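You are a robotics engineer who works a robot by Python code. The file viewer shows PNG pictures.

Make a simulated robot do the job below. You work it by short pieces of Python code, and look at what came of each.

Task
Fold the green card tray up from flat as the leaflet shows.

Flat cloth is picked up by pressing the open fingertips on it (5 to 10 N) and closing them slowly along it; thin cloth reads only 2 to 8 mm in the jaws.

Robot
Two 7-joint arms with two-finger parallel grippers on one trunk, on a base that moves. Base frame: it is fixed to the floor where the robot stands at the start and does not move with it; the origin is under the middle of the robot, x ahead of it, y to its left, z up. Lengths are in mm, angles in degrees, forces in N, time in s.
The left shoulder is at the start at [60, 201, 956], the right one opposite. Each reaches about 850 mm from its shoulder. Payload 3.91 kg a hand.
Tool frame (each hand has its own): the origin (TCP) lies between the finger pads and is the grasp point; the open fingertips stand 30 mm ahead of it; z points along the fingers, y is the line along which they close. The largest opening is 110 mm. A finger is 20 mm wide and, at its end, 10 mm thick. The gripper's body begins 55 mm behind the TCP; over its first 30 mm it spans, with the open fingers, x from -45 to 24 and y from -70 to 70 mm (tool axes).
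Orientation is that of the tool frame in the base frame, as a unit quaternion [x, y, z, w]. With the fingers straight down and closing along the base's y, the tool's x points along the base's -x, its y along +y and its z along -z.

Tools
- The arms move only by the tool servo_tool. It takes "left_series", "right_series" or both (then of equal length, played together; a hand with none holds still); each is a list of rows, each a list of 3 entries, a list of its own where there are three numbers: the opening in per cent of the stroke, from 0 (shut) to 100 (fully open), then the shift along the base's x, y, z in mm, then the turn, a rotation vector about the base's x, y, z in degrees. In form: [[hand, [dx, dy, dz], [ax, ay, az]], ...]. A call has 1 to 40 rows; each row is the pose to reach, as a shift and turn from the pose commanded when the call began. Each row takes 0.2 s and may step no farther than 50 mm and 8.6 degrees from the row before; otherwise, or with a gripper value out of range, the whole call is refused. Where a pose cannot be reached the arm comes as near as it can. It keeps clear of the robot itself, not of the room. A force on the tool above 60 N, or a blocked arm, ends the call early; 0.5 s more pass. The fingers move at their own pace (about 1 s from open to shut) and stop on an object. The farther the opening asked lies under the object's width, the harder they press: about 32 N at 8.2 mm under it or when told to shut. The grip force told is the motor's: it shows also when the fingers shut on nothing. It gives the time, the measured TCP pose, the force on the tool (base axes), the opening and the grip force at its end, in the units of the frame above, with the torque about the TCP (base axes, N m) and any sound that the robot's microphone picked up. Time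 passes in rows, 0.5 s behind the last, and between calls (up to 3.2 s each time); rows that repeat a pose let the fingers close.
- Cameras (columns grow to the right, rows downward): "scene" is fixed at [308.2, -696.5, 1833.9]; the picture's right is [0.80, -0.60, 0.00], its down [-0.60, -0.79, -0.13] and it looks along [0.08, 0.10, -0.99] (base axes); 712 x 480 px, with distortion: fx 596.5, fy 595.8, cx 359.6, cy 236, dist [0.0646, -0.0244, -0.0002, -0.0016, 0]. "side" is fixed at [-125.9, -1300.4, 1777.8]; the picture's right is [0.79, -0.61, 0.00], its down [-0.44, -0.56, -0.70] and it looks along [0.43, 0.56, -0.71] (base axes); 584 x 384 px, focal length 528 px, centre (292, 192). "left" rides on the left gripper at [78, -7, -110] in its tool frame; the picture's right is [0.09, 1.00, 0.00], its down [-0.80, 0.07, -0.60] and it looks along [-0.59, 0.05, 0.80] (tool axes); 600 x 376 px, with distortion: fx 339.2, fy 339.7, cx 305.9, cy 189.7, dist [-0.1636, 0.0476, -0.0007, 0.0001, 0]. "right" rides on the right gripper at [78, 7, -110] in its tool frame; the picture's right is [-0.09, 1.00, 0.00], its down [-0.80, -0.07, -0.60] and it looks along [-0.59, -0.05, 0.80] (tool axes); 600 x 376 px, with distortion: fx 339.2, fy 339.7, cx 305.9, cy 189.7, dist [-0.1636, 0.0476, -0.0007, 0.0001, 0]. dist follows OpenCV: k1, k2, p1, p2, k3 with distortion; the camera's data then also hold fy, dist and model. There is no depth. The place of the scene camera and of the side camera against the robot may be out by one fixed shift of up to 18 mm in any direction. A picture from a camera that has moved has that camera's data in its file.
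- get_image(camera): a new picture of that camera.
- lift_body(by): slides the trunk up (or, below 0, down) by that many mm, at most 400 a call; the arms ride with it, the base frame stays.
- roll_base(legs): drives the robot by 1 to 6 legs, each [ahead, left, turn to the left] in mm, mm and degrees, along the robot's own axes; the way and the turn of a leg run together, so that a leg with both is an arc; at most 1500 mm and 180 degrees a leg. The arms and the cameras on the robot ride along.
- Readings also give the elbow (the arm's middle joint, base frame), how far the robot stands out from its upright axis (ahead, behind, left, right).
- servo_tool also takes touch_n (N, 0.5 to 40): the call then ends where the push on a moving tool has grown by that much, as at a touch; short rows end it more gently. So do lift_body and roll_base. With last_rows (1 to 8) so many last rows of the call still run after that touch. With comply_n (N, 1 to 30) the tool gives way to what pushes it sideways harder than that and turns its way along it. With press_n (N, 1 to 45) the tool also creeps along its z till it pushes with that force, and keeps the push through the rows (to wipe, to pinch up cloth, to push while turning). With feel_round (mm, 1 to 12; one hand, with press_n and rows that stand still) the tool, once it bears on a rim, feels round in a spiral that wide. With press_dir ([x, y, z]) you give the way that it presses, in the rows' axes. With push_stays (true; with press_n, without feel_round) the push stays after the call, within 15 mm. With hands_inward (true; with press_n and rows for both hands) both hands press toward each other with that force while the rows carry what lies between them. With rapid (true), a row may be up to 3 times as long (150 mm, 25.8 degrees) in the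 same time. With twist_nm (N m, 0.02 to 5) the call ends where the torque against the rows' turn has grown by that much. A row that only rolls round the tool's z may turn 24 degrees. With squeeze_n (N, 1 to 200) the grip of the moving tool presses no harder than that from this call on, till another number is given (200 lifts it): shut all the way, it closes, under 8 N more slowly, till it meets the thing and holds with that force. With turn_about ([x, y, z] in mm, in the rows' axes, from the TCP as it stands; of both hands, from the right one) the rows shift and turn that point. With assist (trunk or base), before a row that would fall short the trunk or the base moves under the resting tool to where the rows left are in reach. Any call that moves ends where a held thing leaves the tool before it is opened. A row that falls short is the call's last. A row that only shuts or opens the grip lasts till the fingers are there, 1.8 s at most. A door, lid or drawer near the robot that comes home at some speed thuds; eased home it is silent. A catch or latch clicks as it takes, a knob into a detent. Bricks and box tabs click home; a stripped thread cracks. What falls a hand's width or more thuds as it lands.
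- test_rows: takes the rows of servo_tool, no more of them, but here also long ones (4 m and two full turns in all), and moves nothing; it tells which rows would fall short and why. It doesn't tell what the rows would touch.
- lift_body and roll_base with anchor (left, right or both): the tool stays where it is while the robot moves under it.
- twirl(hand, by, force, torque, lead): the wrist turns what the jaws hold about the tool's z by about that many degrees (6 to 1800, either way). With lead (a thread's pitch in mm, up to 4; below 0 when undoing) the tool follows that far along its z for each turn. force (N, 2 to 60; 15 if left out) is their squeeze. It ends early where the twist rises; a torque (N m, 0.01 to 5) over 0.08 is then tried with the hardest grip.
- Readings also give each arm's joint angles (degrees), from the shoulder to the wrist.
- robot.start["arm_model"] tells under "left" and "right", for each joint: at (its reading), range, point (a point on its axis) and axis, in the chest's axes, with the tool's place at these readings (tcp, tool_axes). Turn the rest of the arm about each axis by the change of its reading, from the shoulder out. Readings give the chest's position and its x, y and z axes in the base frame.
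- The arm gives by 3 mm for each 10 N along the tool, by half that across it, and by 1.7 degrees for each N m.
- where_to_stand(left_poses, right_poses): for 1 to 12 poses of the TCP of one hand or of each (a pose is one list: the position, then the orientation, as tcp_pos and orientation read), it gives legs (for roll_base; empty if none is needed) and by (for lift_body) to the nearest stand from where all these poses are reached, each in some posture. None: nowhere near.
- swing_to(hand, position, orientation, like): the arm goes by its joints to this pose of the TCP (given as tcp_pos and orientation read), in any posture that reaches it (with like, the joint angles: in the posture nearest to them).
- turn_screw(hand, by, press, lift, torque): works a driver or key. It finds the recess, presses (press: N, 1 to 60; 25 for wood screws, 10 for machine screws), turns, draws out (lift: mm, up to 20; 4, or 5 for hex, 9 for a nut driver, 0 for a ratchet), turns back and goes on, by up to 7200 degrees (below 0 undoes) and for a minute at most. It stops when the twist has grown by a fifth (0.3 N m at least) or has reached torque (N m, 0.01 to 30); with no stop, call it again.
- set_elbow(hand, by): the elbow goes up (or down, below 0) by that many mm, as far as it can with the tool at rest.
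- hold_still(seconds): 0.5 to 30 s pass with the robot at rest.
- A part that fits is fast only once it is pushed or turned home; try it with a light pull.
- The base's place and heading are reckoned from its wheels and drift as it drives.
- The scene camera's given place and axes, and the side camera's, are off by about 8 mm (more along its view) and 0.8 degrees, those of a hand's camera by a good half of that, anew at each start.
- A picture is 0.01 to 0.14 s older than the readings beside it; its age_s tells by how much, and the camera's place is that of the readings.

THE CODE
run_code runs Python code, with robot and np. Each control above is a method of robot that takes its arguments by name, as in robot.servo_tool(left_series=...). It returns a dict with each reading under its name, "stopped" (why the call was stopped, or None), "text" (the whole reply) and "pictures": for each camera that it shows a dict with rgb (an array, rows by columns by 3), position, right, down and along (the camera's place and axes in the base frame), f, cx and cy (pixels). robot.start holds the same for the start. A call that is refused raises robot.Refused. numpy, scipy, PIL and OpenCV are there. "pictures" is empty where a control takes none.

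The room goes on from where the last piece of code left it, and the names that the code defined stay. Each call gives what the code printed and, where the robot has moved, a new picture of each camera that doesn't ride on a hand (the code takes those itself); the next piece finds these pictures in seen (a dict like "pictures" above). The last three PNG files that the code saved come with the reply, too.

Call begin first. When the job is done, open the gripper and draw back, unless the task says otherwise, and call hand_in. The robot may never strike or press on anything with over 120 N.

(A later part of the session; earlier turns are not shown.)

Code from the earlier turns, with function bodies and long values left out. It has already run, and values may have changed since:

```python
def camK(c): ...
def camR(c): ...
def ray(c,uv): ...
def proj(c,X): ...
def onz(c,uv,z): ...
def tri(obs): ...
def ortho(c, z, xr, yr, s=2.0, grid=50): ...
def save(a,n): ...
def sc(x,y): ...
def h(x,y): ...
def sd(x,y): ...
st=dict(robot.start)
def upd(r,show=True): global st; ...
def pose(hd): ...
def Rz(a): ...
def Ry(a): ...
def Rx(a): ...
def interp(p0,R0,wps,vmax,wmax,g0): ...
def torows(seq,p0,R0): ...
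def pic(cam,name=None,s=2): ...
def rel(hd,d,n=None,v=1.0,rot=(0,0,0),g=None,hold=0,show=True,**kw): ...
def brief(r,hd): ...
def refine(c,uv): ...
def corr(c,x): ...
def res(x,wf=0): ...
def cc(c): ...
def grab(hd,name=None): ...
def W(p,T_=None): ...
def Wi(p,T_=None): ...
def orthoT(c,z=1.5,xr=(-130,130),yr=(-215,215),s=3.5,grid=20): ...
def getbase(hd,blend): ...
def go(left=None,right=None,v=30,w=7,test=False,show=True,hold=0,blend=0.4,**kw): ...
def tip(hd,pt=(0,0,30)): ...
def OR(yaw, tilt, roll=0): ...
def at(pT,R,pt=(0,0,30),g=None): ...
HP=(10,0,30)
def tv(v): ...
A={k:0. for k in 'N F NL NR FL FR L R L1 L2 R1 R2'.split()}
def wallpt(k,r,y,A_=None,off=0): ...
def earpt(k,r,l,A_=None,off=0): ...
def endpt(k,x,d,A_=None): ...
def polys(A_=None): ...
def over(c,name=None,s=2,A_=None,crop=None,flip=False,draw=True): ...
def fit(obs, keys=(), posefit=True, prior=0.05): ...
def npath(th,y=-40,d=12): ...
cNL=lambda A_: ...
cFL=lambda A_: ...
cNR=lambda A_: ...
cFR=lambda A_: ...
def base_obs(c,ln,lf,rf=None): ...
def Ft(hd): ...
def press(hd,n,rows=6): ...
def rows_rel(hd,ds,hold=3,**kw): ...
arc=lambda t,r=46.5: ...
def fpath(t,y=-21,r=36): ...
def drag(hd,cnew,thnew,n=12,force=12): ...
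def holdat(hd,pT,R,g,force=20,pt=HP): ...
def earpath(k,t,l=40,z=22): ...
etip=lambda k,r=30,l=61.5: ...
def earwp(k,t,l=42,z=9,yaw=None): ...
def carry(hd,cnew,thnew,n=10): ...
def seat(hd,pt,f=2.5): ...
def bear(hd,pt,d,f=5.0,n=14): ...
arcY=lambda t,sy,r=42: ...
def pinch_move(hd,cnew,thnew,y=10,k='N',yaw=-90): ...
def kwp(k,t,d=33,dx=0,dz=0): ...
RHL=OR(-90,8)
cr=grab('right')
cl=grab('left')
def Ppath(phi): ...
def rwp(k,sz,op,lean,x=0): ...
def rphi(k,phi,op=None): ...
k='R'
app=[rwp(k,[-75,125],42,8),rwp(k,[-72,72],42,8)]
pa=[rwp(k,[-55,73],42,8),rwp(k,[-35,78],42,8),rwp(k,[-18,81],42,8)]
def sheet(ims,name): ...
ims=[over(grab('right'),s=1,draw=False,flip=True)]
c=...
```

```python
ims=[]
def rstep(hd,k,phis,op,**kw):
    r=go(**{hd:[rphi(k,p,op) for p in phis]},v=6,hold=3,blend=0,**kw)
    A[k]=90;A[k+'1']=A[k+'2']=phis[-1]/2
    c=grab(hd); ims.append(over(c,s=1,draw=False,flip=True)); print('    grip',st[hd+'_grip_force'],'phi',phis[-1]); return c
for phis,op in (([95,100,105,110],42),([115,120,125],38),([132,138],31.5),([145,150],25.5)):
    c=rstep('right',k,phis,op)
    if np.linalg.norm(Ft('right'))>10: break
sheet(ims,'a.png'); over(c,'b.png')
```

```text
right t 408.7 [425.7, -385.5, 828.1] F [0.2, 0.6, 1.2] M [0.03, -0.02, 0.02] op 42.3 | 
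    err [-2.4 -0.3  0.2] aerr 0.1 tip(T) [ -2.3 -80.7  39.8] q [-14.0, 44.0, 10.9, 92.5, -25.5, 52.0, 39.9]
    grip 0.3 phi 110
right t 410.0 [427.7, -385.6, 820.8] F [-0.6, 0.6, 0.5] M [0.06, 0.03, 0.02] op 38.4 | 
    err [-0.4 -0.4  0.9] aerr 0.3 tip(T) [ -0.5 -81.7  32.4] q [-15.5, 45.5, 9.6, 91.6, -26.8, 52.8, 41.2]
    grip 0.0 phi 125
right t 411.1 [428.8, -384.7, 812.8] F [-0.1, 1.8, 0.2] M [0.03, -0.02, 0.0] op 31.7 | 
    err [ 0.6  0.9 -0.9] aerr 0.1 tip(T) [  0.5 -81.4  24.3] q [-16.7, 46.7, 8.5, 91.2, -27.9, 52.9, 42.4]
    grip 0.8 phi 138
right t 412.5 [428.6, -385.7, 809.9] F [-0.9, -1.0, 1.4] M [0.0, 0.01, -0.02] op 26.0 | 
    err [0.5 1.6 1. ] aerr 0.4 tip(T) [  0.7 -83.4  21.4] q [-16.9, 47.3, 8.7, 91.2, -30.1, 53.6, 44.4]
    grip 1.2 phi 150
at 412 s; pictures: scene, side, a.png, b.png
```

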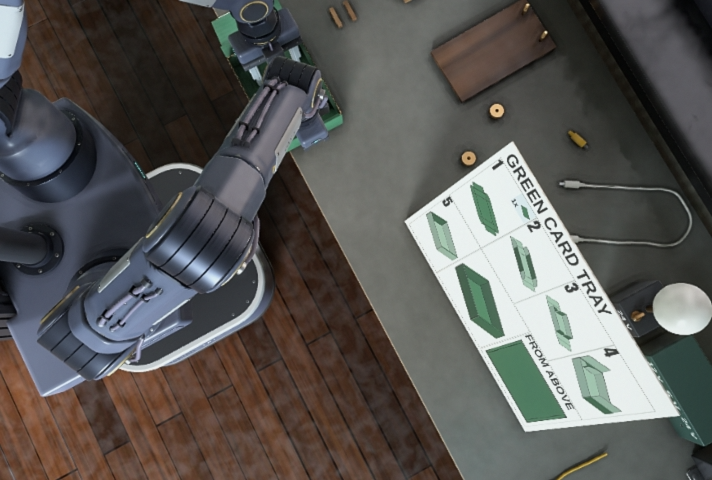

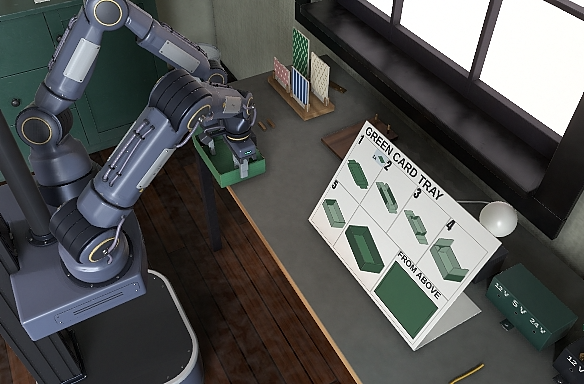

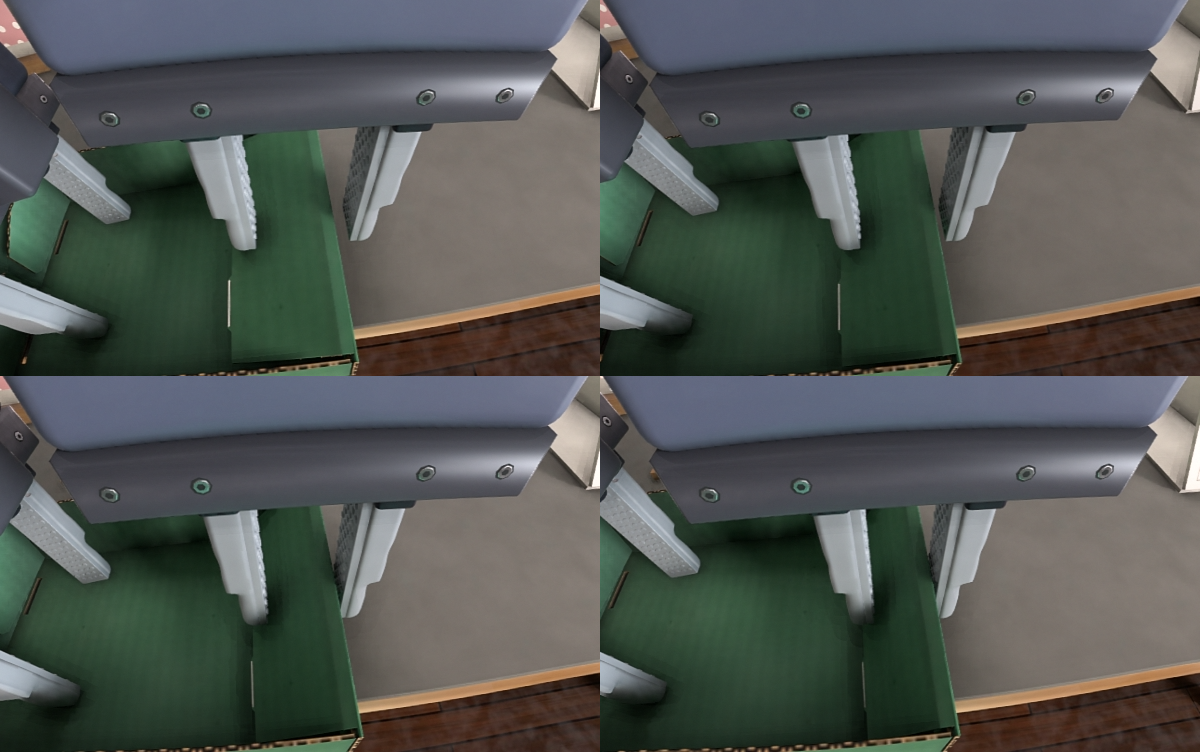

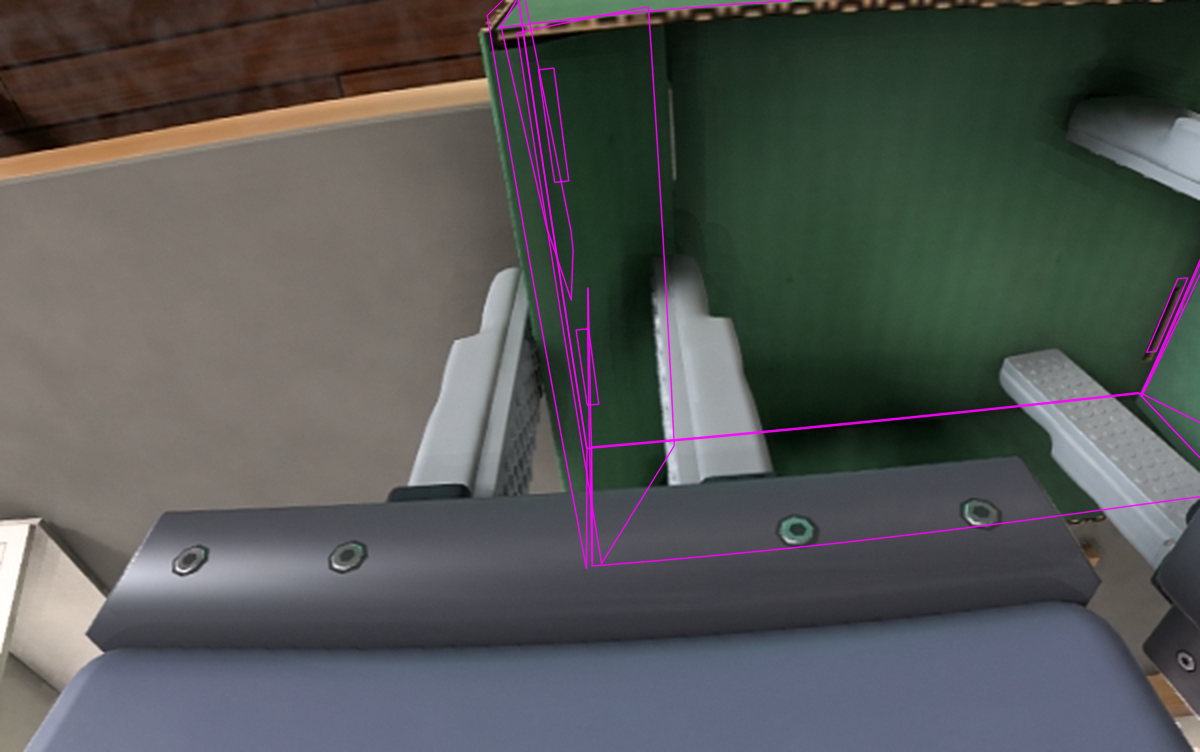

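```python
ims=[]
for phis,op in (([155,160],19),([165,170],12.5),([175,180],6.5)):
    c=rstep('right',k,phis,op)
    if np.linalg.norm(Ft('right'))>14: break
sheet(ims,'a.png'); over(c,'b.png',draw=False)
```

```text
right t 413.8 [427.9, -388.6, 805.5] F [1.4, -2.2, 1.7] M [0.04, 0.01, 0.03] op 18.0 | 
    err [ 0.3  0.  -0.2] aerr 0.4 tip(T) [  0.1 -87.1  17. ] q [-17.6, 48.0, 8.0, 90.8, -30.7, 54.3, 44.8]
    grip 7.3 phi 160
right t 414.9 [426.6, -390.7, 806.0] F [1.7, 0.2, 4.1] M [0.26, 0.05, -0.03] op 15.7 | 
    err [-0.7  0.5  2.8] aerr 0.4 tip(T) [ -0.8 -89.   17.5] q [-17.0, 47.7, 8.2, 91.2, -30.4, 53.9, 44.3]
    grip 13.1 phi 170
right t 416.8 [428.5, -392.3, 807.1] F [0.7, 0.7, 8.8] M [0.23, -0.14, -0.03] op 11.0 | 
    err [1.4 2.5 5.4] aerr 0.5 tip(T) [  1.5 -90.3  18.6] q [-16.9, 47.4, 8.1, 91.5, -30.4, 53.5, 44.3]
    grip 18.6 phi 180
at 417 s; pictures: scene, side, a.png, b.png
```

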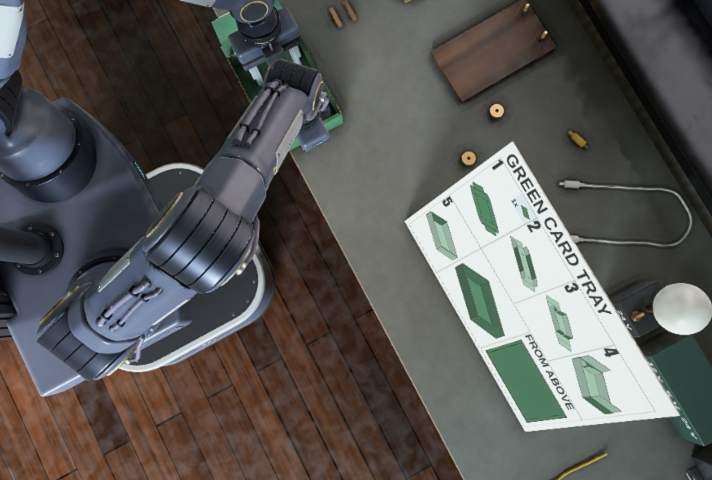

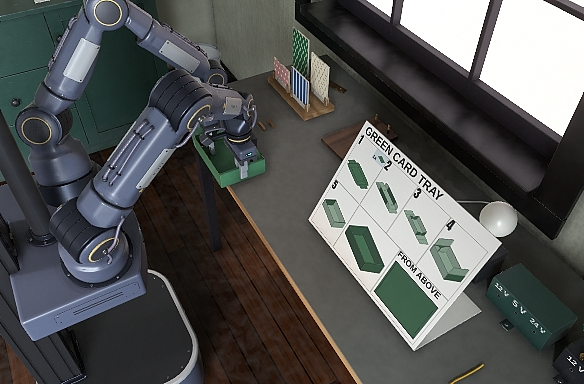

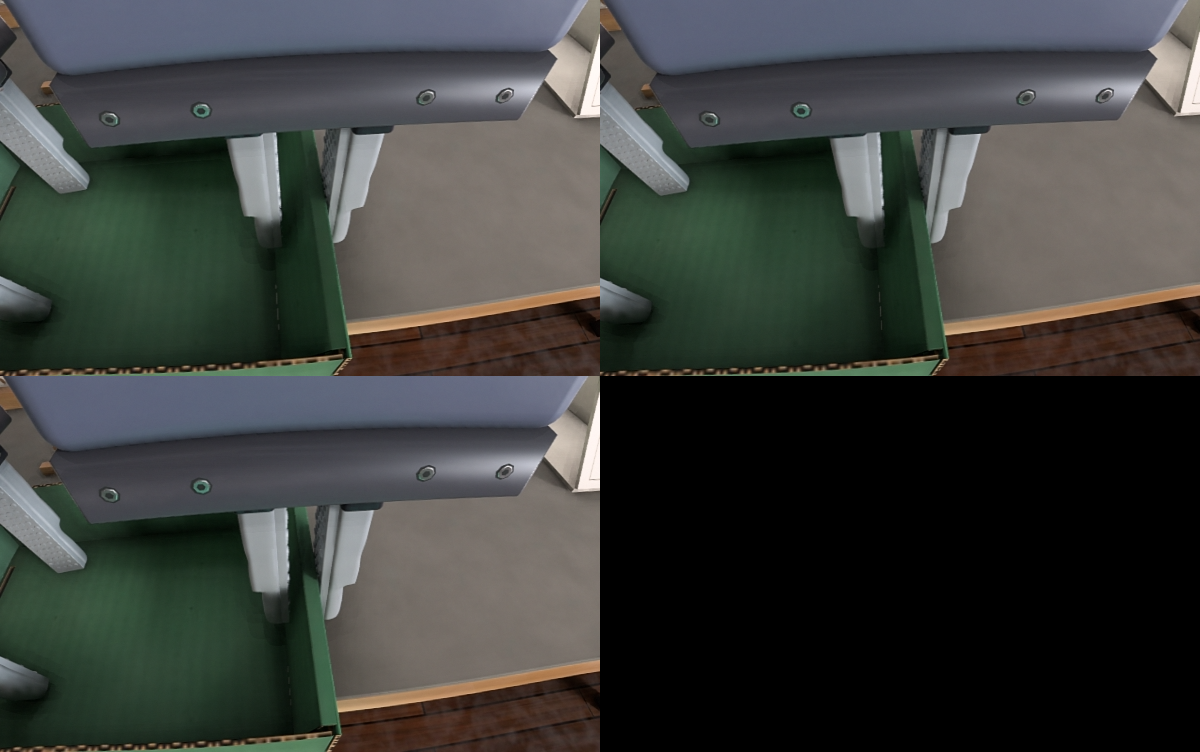

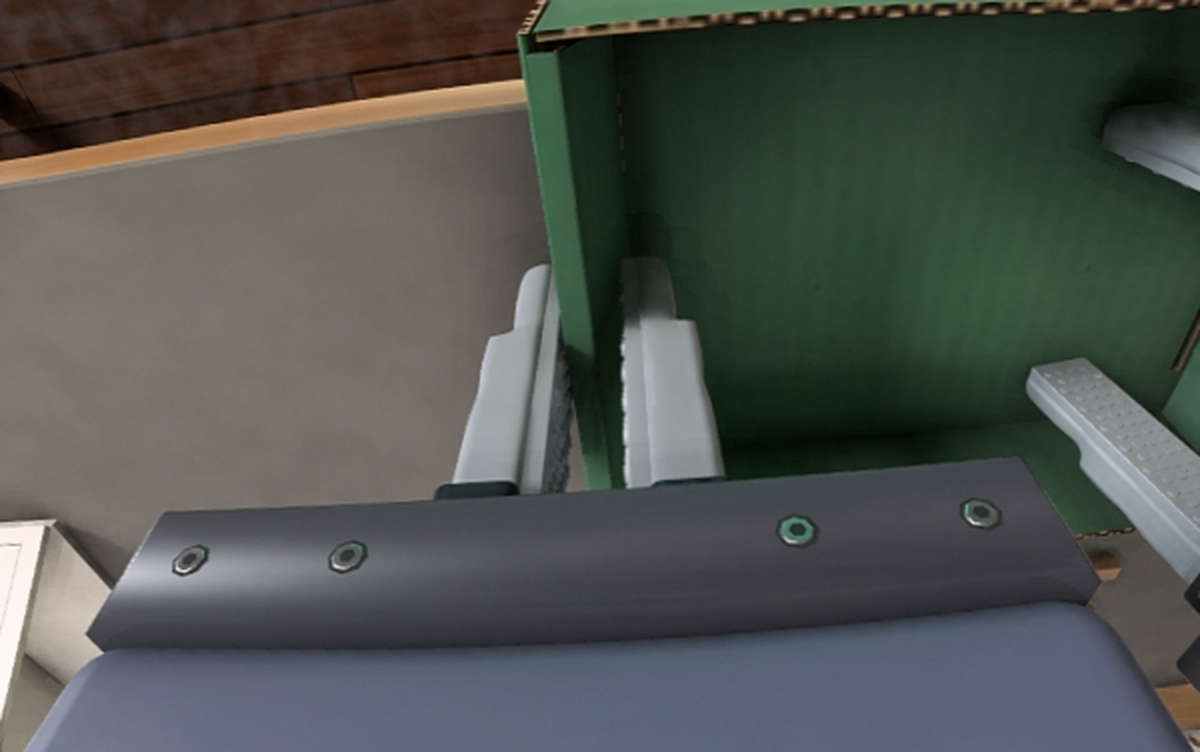

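```python
ims=[]
rel('right',[0,0,6],v=2,hold=3); print(Wi(tip('right')),st['right_grip_force'],Ft('right'))
ims.append(over(grab('right'),s=4,draw=False,crop=(230,0,380,200)))
rel('right',[0,0,1.5],v=2,hold=3); print(Wi(tip('right')),st['right_grip_force'],Ft('right'))
ims.append(over(grab('right'),s=4,draw=False,crop=(230,0,380,200)))
sheet(ims,'a.png')
```

```text
right t 418.1 [427.0, -393.8, 807.2] F [-0.9, -0.1, -3.7] M [0.14, -0.07, -0.02] op 8.2 | 
[  0.  -92.2  18.7] 9.0 [-0.9 -0.2 -3.7]
right t 419.0 [426.1, -394.0, 807.5] F [1.4, -1.5, -5.0] M [0.02, -0.04, -0.02] op 7.5 | 
[ -0.9 -92.7  19. ] 6.5 [ 1.6 -1.3 -5. ]
at 419 s; pictures: scene, side, a.png
```

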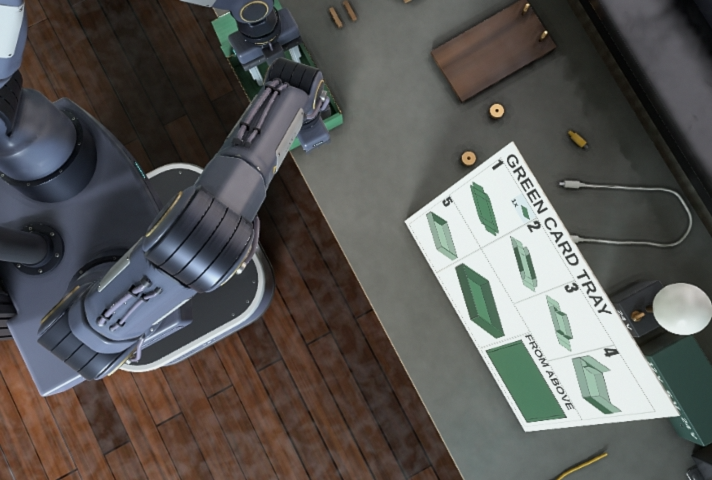

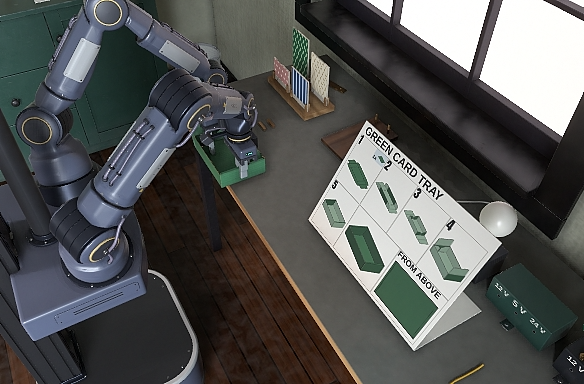

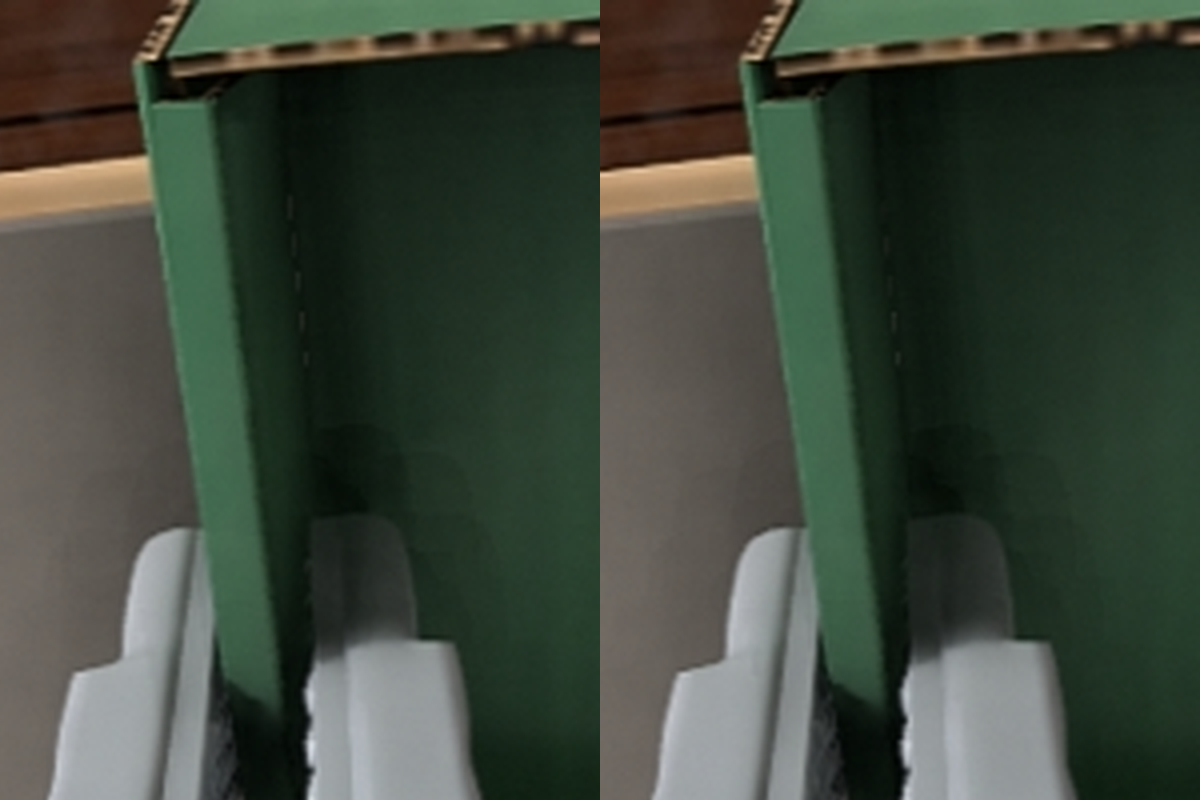

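```python
ims=[]
r=rel('right',[0,0,0],n=1,g=2.0/1.1,hold=5); print(Wi(tip('right')),st['right_grip_force'],Ft('right'))
print(r['text'])
ims.append(over(grab('right'),s=4,draw=False,crop=(230,0,380,200)))
sheet(ims,'a.png')
```

```text
right t 420.8 [426.3, -395.3, 809.5] F [1.2, -2.9, -4.0] M [-0.11, 0.07, -0.07] op 5.5 | 
[ -0.4 -93.9  21. ] 31.7 [ 1.6 -2.7 -4. ]
t: 420.8
left_tcp_pos: [455.9, -254.6, 793.0]
left_orientation: [0.759, 0.647, -0.052, 0.045]
left_ft_force: [-2.6, 1.9, 28.1]
left_mean force: [-3.13, 1.81, 28.15]
left_still pressing with: 28
left_moment: [0.24, 0.21, -0.04]
left_opening: 66.3
left_grip_force: 0.7
left_joint angles: [-24.3, 44.5, -19.9, 95.8, 2.6, 43.6, -83.2]
left_elbow: [258.6, -137.3, 1214.9]
right_tcp_pos: [426.3, -395.3, 809.5]
right_orientation: [0.075, 0.997, -0.001, -0.002]
right_ft_force: [1.2, -2.9, -4.0]
right_mean force: [1.03, -2.59, -5.33]
right_moment: [-0.11, 0.07, -0.07]
right_opening: 5.5
right_grip_force: 31.7
right_joint angles: [-17.0, 47.2, 8.0, 91.4, -30.5, 54.3, 44.1]
right_elbow: [221.9, -539.9, 1199.2]
right joints allow a turn about the tool's z of: [190.0, -240.0]
trunk travel left (down, up): [-401.0, 189.0]
robot x, y, heading: [-44.0, -287.3, -8.2]
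stands out: [546.0, 287.0, 294.0, 290.0]
chest position: [-40.9, -288.0, 956.6]
chest axes: [[0.9898, -0.1424, -0.0009], [0.1424, 0.9898, 0.0004], [0.0009, -0.0006, 1.0]]
at 421 s; pictures: scene, side, a.png
```

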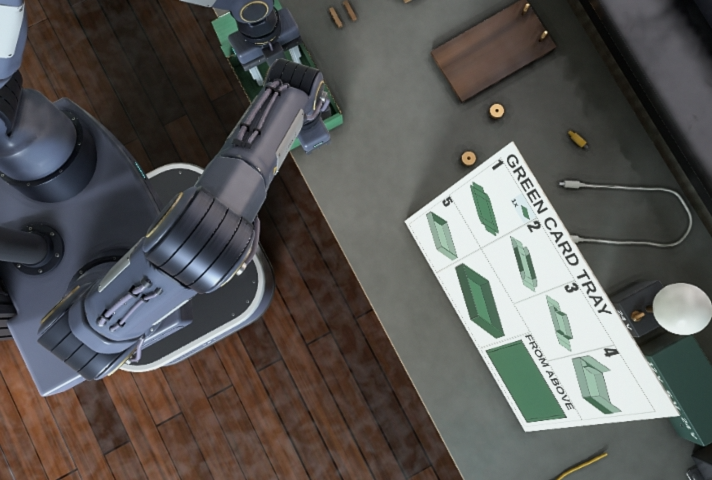

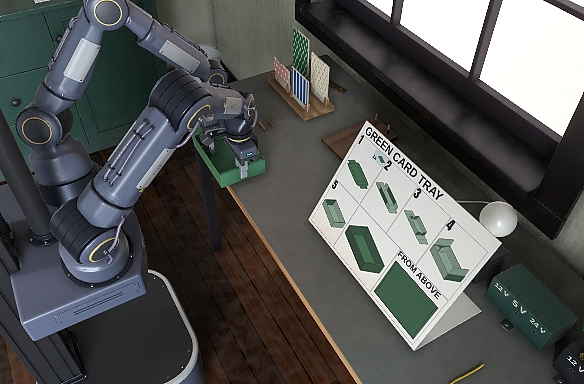

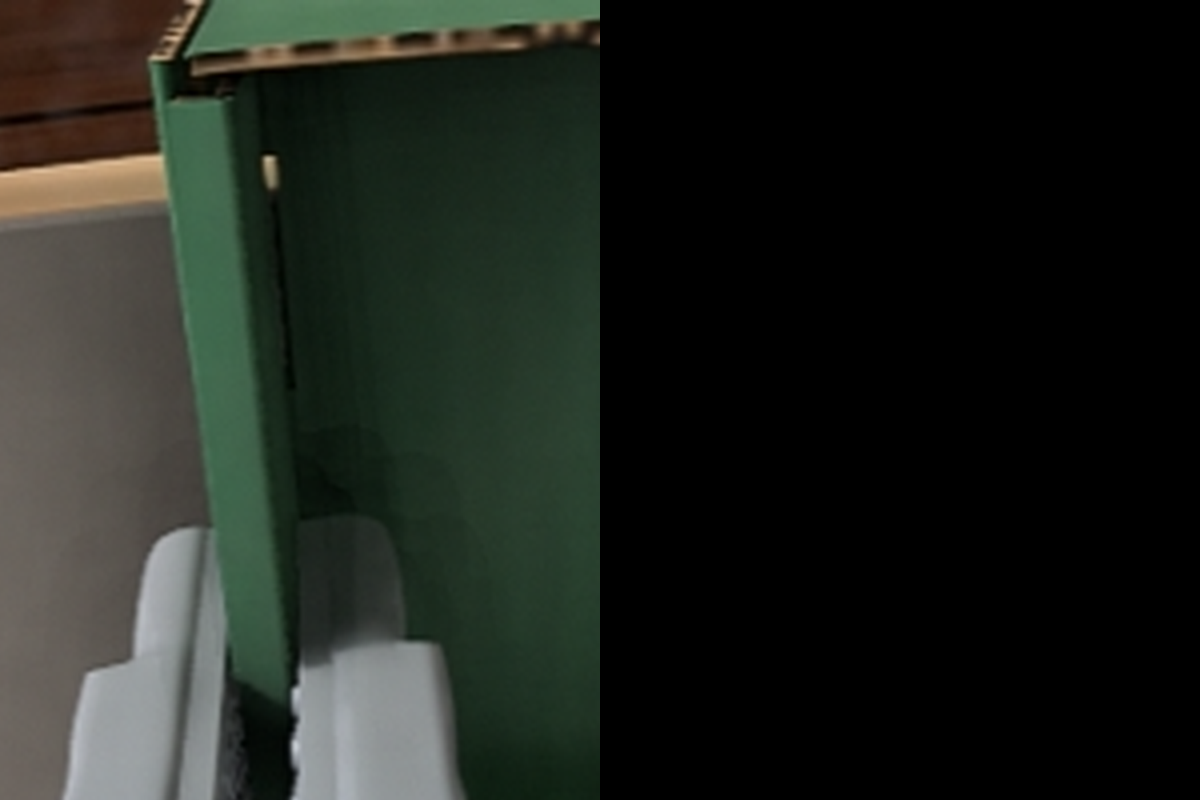

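```python
ims=[]
r=rel('right',[0,0,-3.5],v=1.5,hold=4); print(Wi(tip('right')),st['right_grip_force'],Ft('right'))
ims.append(over(grab('right'),s=4,draw=False,crop=(230,0,380,200)))
r=rel('right',[0,0,0],n=1,g=12/1.1,hold=4); print(Wi(tip('right')),st['right_grip_force'],Ft('right'))
ims.append(over(grab('right'),s=4,draw=False,crop=(230,0,380,200)))
sheet(ims,'a.png')
```

```text
right t 422.3 [426.4, -395.3, 809.2] F [-0.8, -2.9, -0.2] M [-0.14, 0.15, -0.07] op 5.5 | 
[ -0.4 -93.9  20.7] 32.4 [-0.4 -3.  -0.2]
right t 423.7 [429.0, -394.4, 808.3] F [1.1, 0.0, -0.4] M [0.02, 0.0, 0.04] op 11.9 | 
[  2.  -92.6  19.8] 0.0 [ 1.1  0.2 -0.4]
at 424 s; pictures: scene, side, a.png
```

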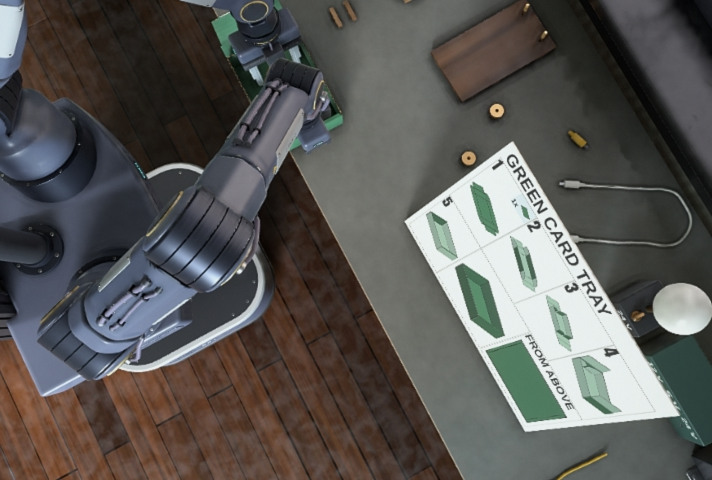

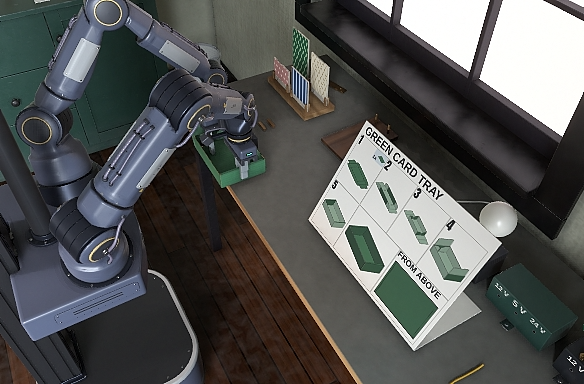

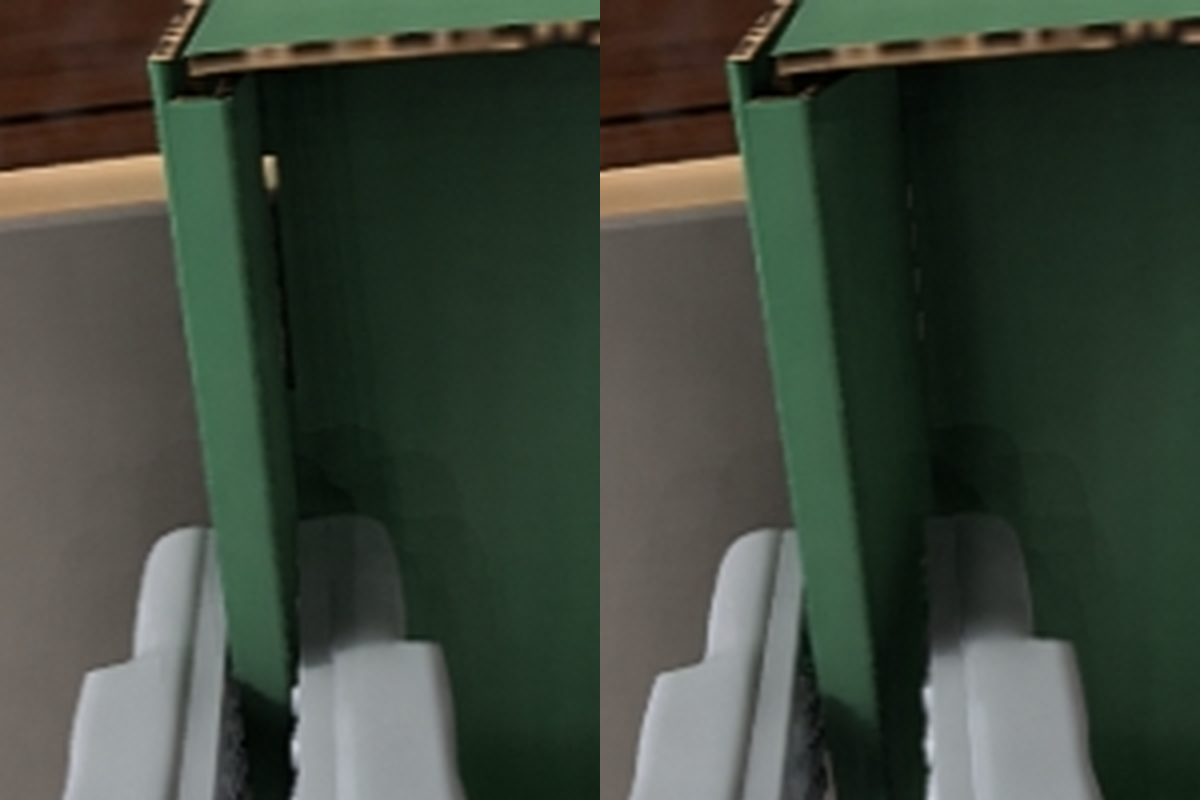

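```python
ims=[]
def snap(hd='right'):
    ims.append(over(grab(hd),s=4,draw=False,crop=(230,0,380,200))); print('    ',Wi(tip(hd)),'grip',st[hd+'_grip_force'],Ft(hd))
rel('right',[0,0,1.5],n=1,g=0,hold=6,squeeze_n=12); snap()
for i in range(3):
    r=rel('right',[0,0,-3.5],v=1.2,hold=3); snap()
    if 'click' in r['text'] or Ft('right')[2]>28: break
sheet(ims,'a.png')
```

```text
right t 425.2 [425.7, -394.1, 807.8] F [1.0, -1.7, 1.8] M [0.02, 0.07, -0.05] op 6.0 | 
     [ -1.1 -92.9  19.3] grip 14.5 [ 1.2 -1.5  1.8]
right t 426.5 [425.8, -393.9, 807.7] F [1.2, -1.9, 8.8] M [-0.09, 0.15, -0.06] op 6.0 | 
     [ -1.1 -92.7  19.2] grip 14.1 [ 1.5 -1.7  8.8]
right t 427.8 [426.4, -392.6, 808.7] F [-2.1, -2.1, 13.5] M [-0.1, 0.06, -0.05] op 6.1 | 
     [ -0.5 -91.3  20.2] grip 15.2 [-1.8 -2.4 13.5]
right t 429.1 [426.7, -393.6, 804.7] F [-0.4, -2.3, 17.0] M [-0.11, -0.01, -0.04] op 6.5 | heard: click, click, click, click
     [  0.  -92.2  16.2] grip 15.3 [-0.1 -2.3 17. ]
at 429 s; pictures: scene, side, a.png
```

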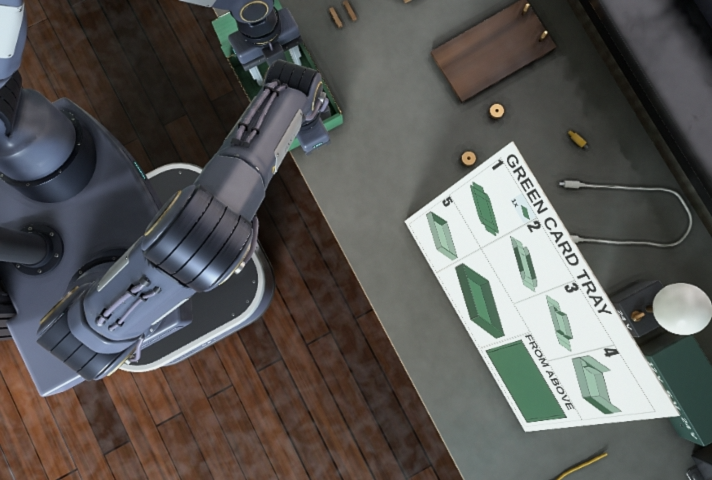

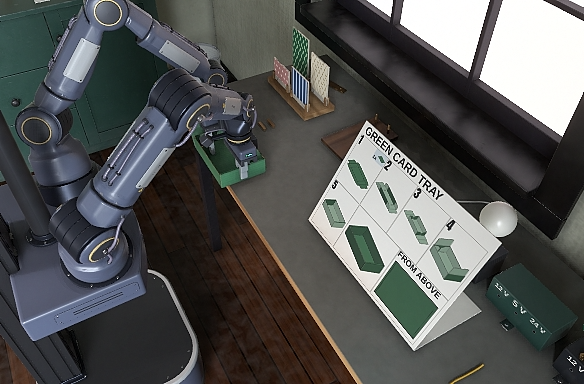

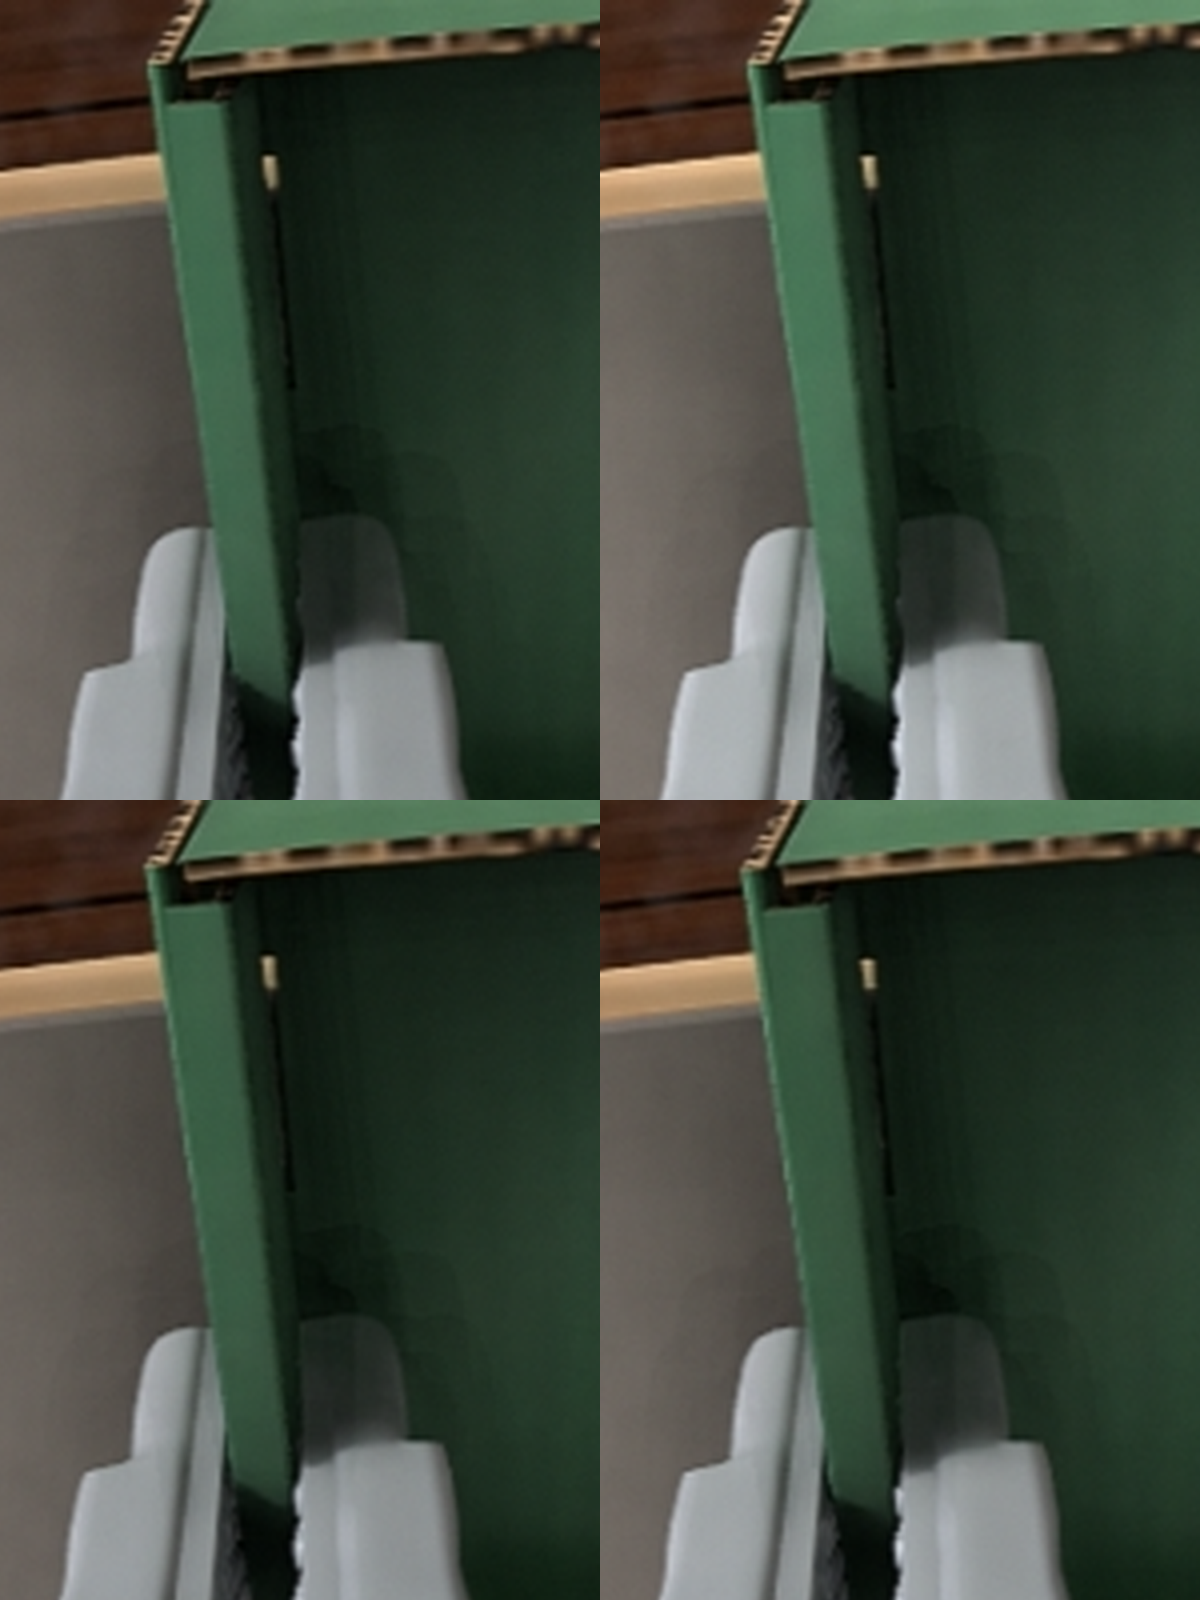

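```python
ims=[]
r=rel('right',[0,0,-2.5],v=1.2,hold=3); snap()
r=rel('right',[0,0,0],n=1,g=14/1.1,hold=4); snap()
sheet(ims,'a.png')
```

```text
right t 430.4 [427.4, -393.7, 803.4] F [1.6, -2.1, 16.0] M [-0.09, -0.01, 0.01] op 6.4 | 
     [  0.8 -92.2  14.9] grip 15.1 [ 1.9 -1.8 16. ]
right t 432.4 [427.7, -393.5, 803.1] F [-1.0, 0.0, 0.5] M [-0.01, 0.0, 0.01] op 14.2 | 
     [  1.  -92.   14.6] grip 0.1 [-1.  -0.1  0.5]
at 432 s; pictures: scene, side, a.png
```

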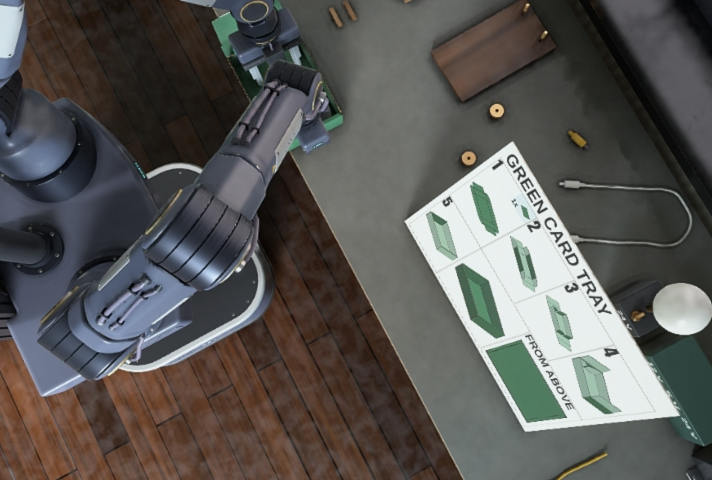

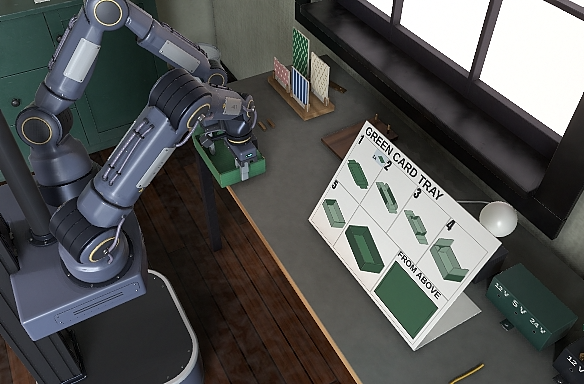

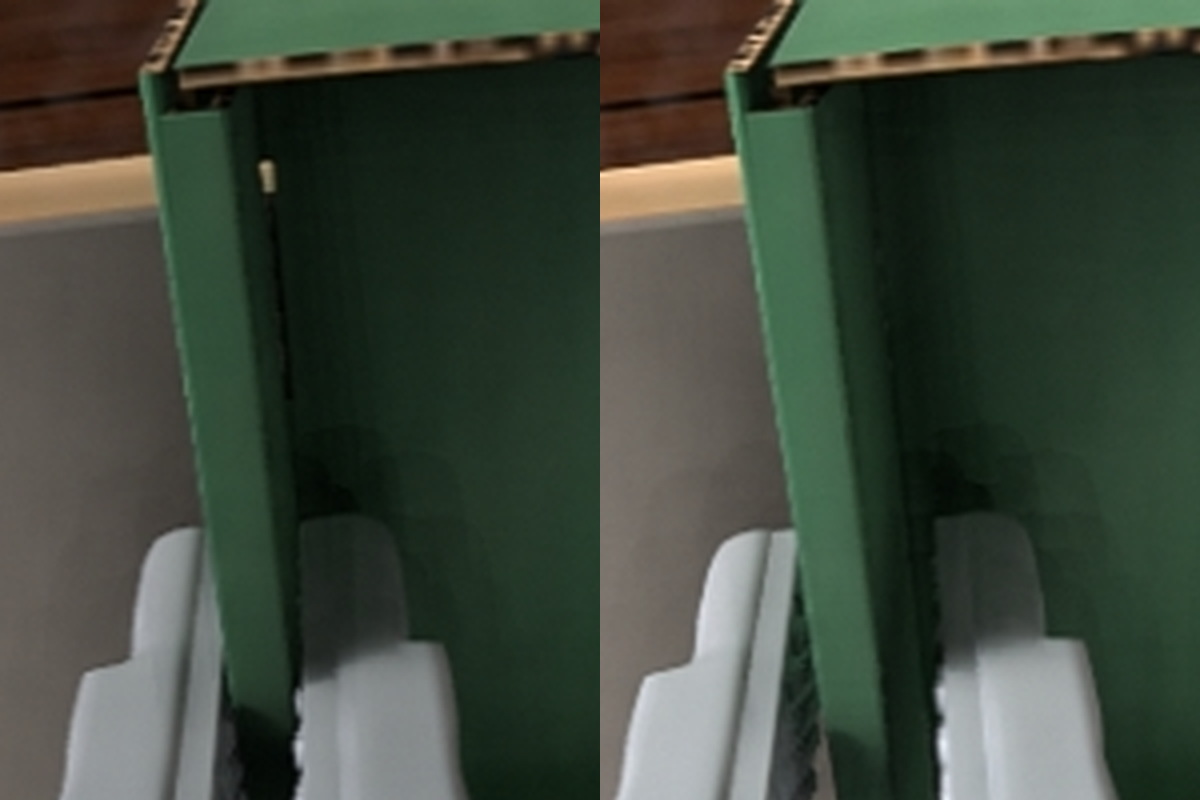

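```python
rel('right',[0,0,0],n=1,g=40/1.1,hold=3)
c=grab('right');over(c,'a.png',draw=False)
rel('right',[0,0,60],v=15,show=False)
go(right=[at([-30,-150,120],OR(40,10),g=100)],hold=2,show=False)
rel('left',[0,0,10],v=8,show=False)
go(left=[at([8,45,100],RHL,HP,60),at([0,0,75],OR(-90,0),g=100)],hold=3,show=False)
A['R']=90;A['R1']=90;A['R2']=90
cl=grab('left');over(cl,'b.png',draw=False)
```

```text
right t 434.0 [427.9, -393.3, 803.4] F [-0.1, 1.4, -0.8] M [0.02, 0.0, 0.01] op 40.0 |
at 440 s; pictures: scene, side, a.png, b.png
```

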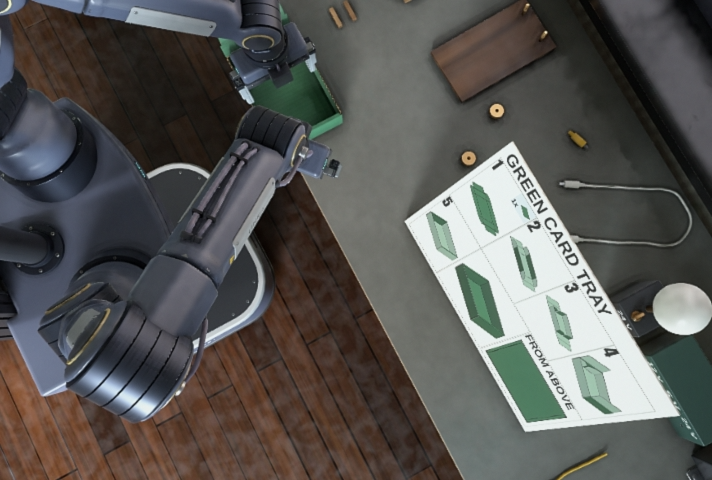

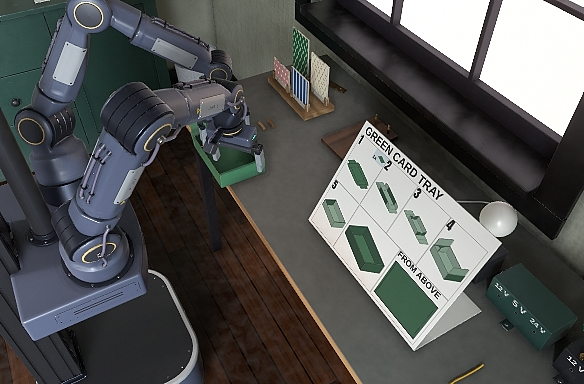

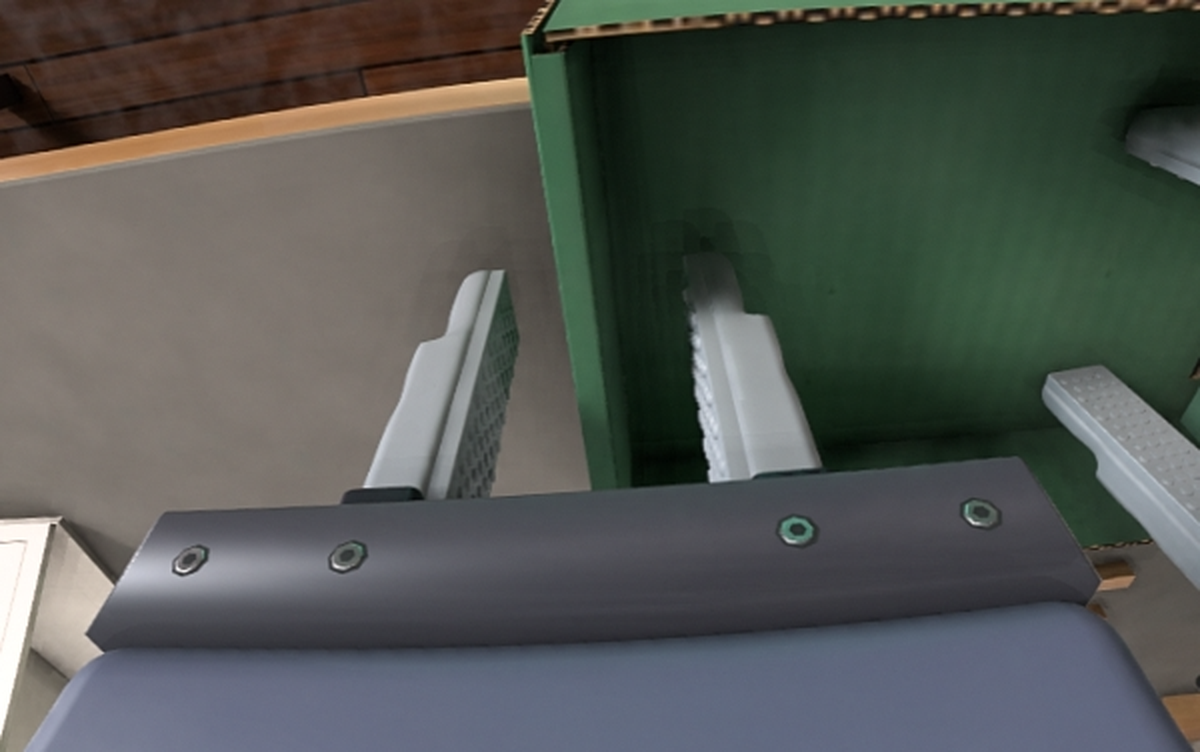

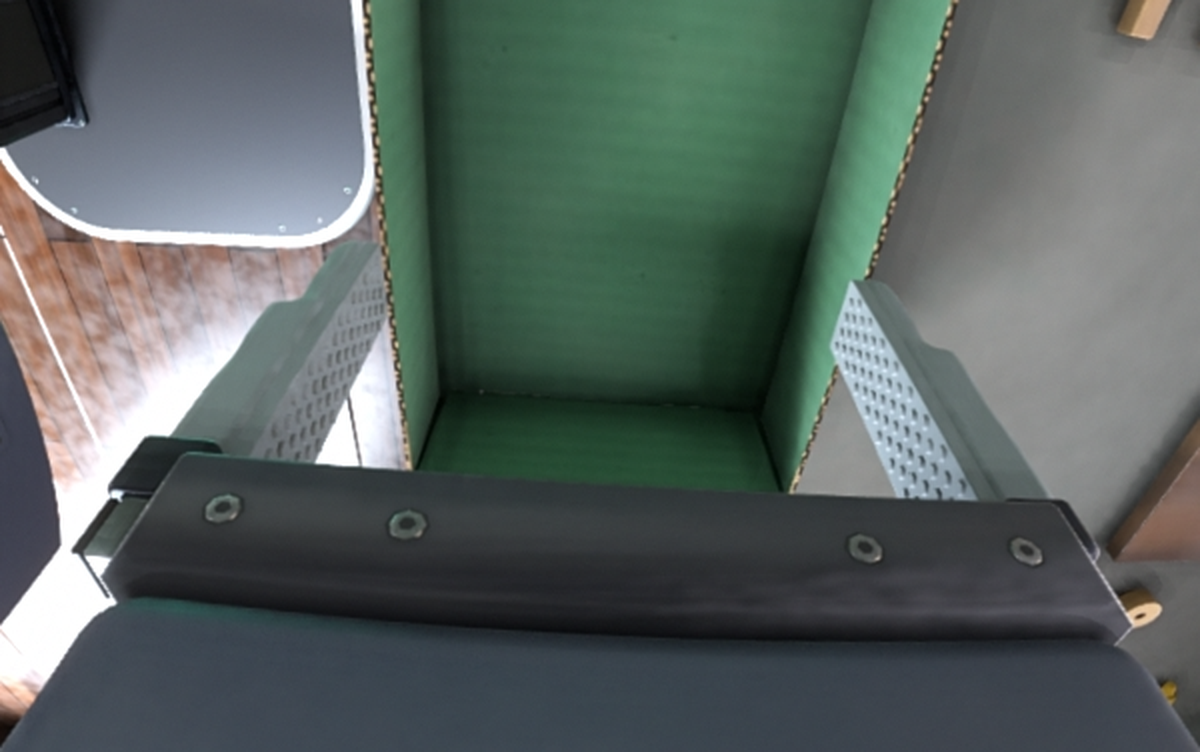

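```python
go(left=[at([0,30,135],OR(-90,0)),at([-70,115,150],OR(-30,10)),at([-75,120,125],OR(0,15))],hold=2,show=False)
RHR=OR(90,22)
wpr=[at([8,-75,110],RHR,HP,60),at([8,-45,70],RHR,HP,60),at([8,-45,22],RHR,HP,60)]
go(right=wpr,test=True)
go(right=wpr,v=20,hold=1)
holdat('right',[8,-45],RHR,60,28)
cl=grab('left');over(cl,'a.png')
```

```text
TEST every row is in reach
right t 448.3 [442.8, -352.2, 812.8] F [0.2, 0.2, -0.1] M [-0.02, -0.01, 0.0] op 68.1 | 
    err [ 1.6 -1.8  0.7] aerr 0.3 tip(T) [  9.6 -37.4  26.5] q [3.3, 50.4, 31.6, 92.8, -31.7, 45.0, -48.7]
right t 452.9 [442.0, -350.0, 793.5] F [-3.9, -2.7, 28.5] M [-0.02, 0.21, 0.06] op 67.7 | 
   tip [  8.4 -44.7   3.4]
at 453 s; pictures: scene, side, a.png
```

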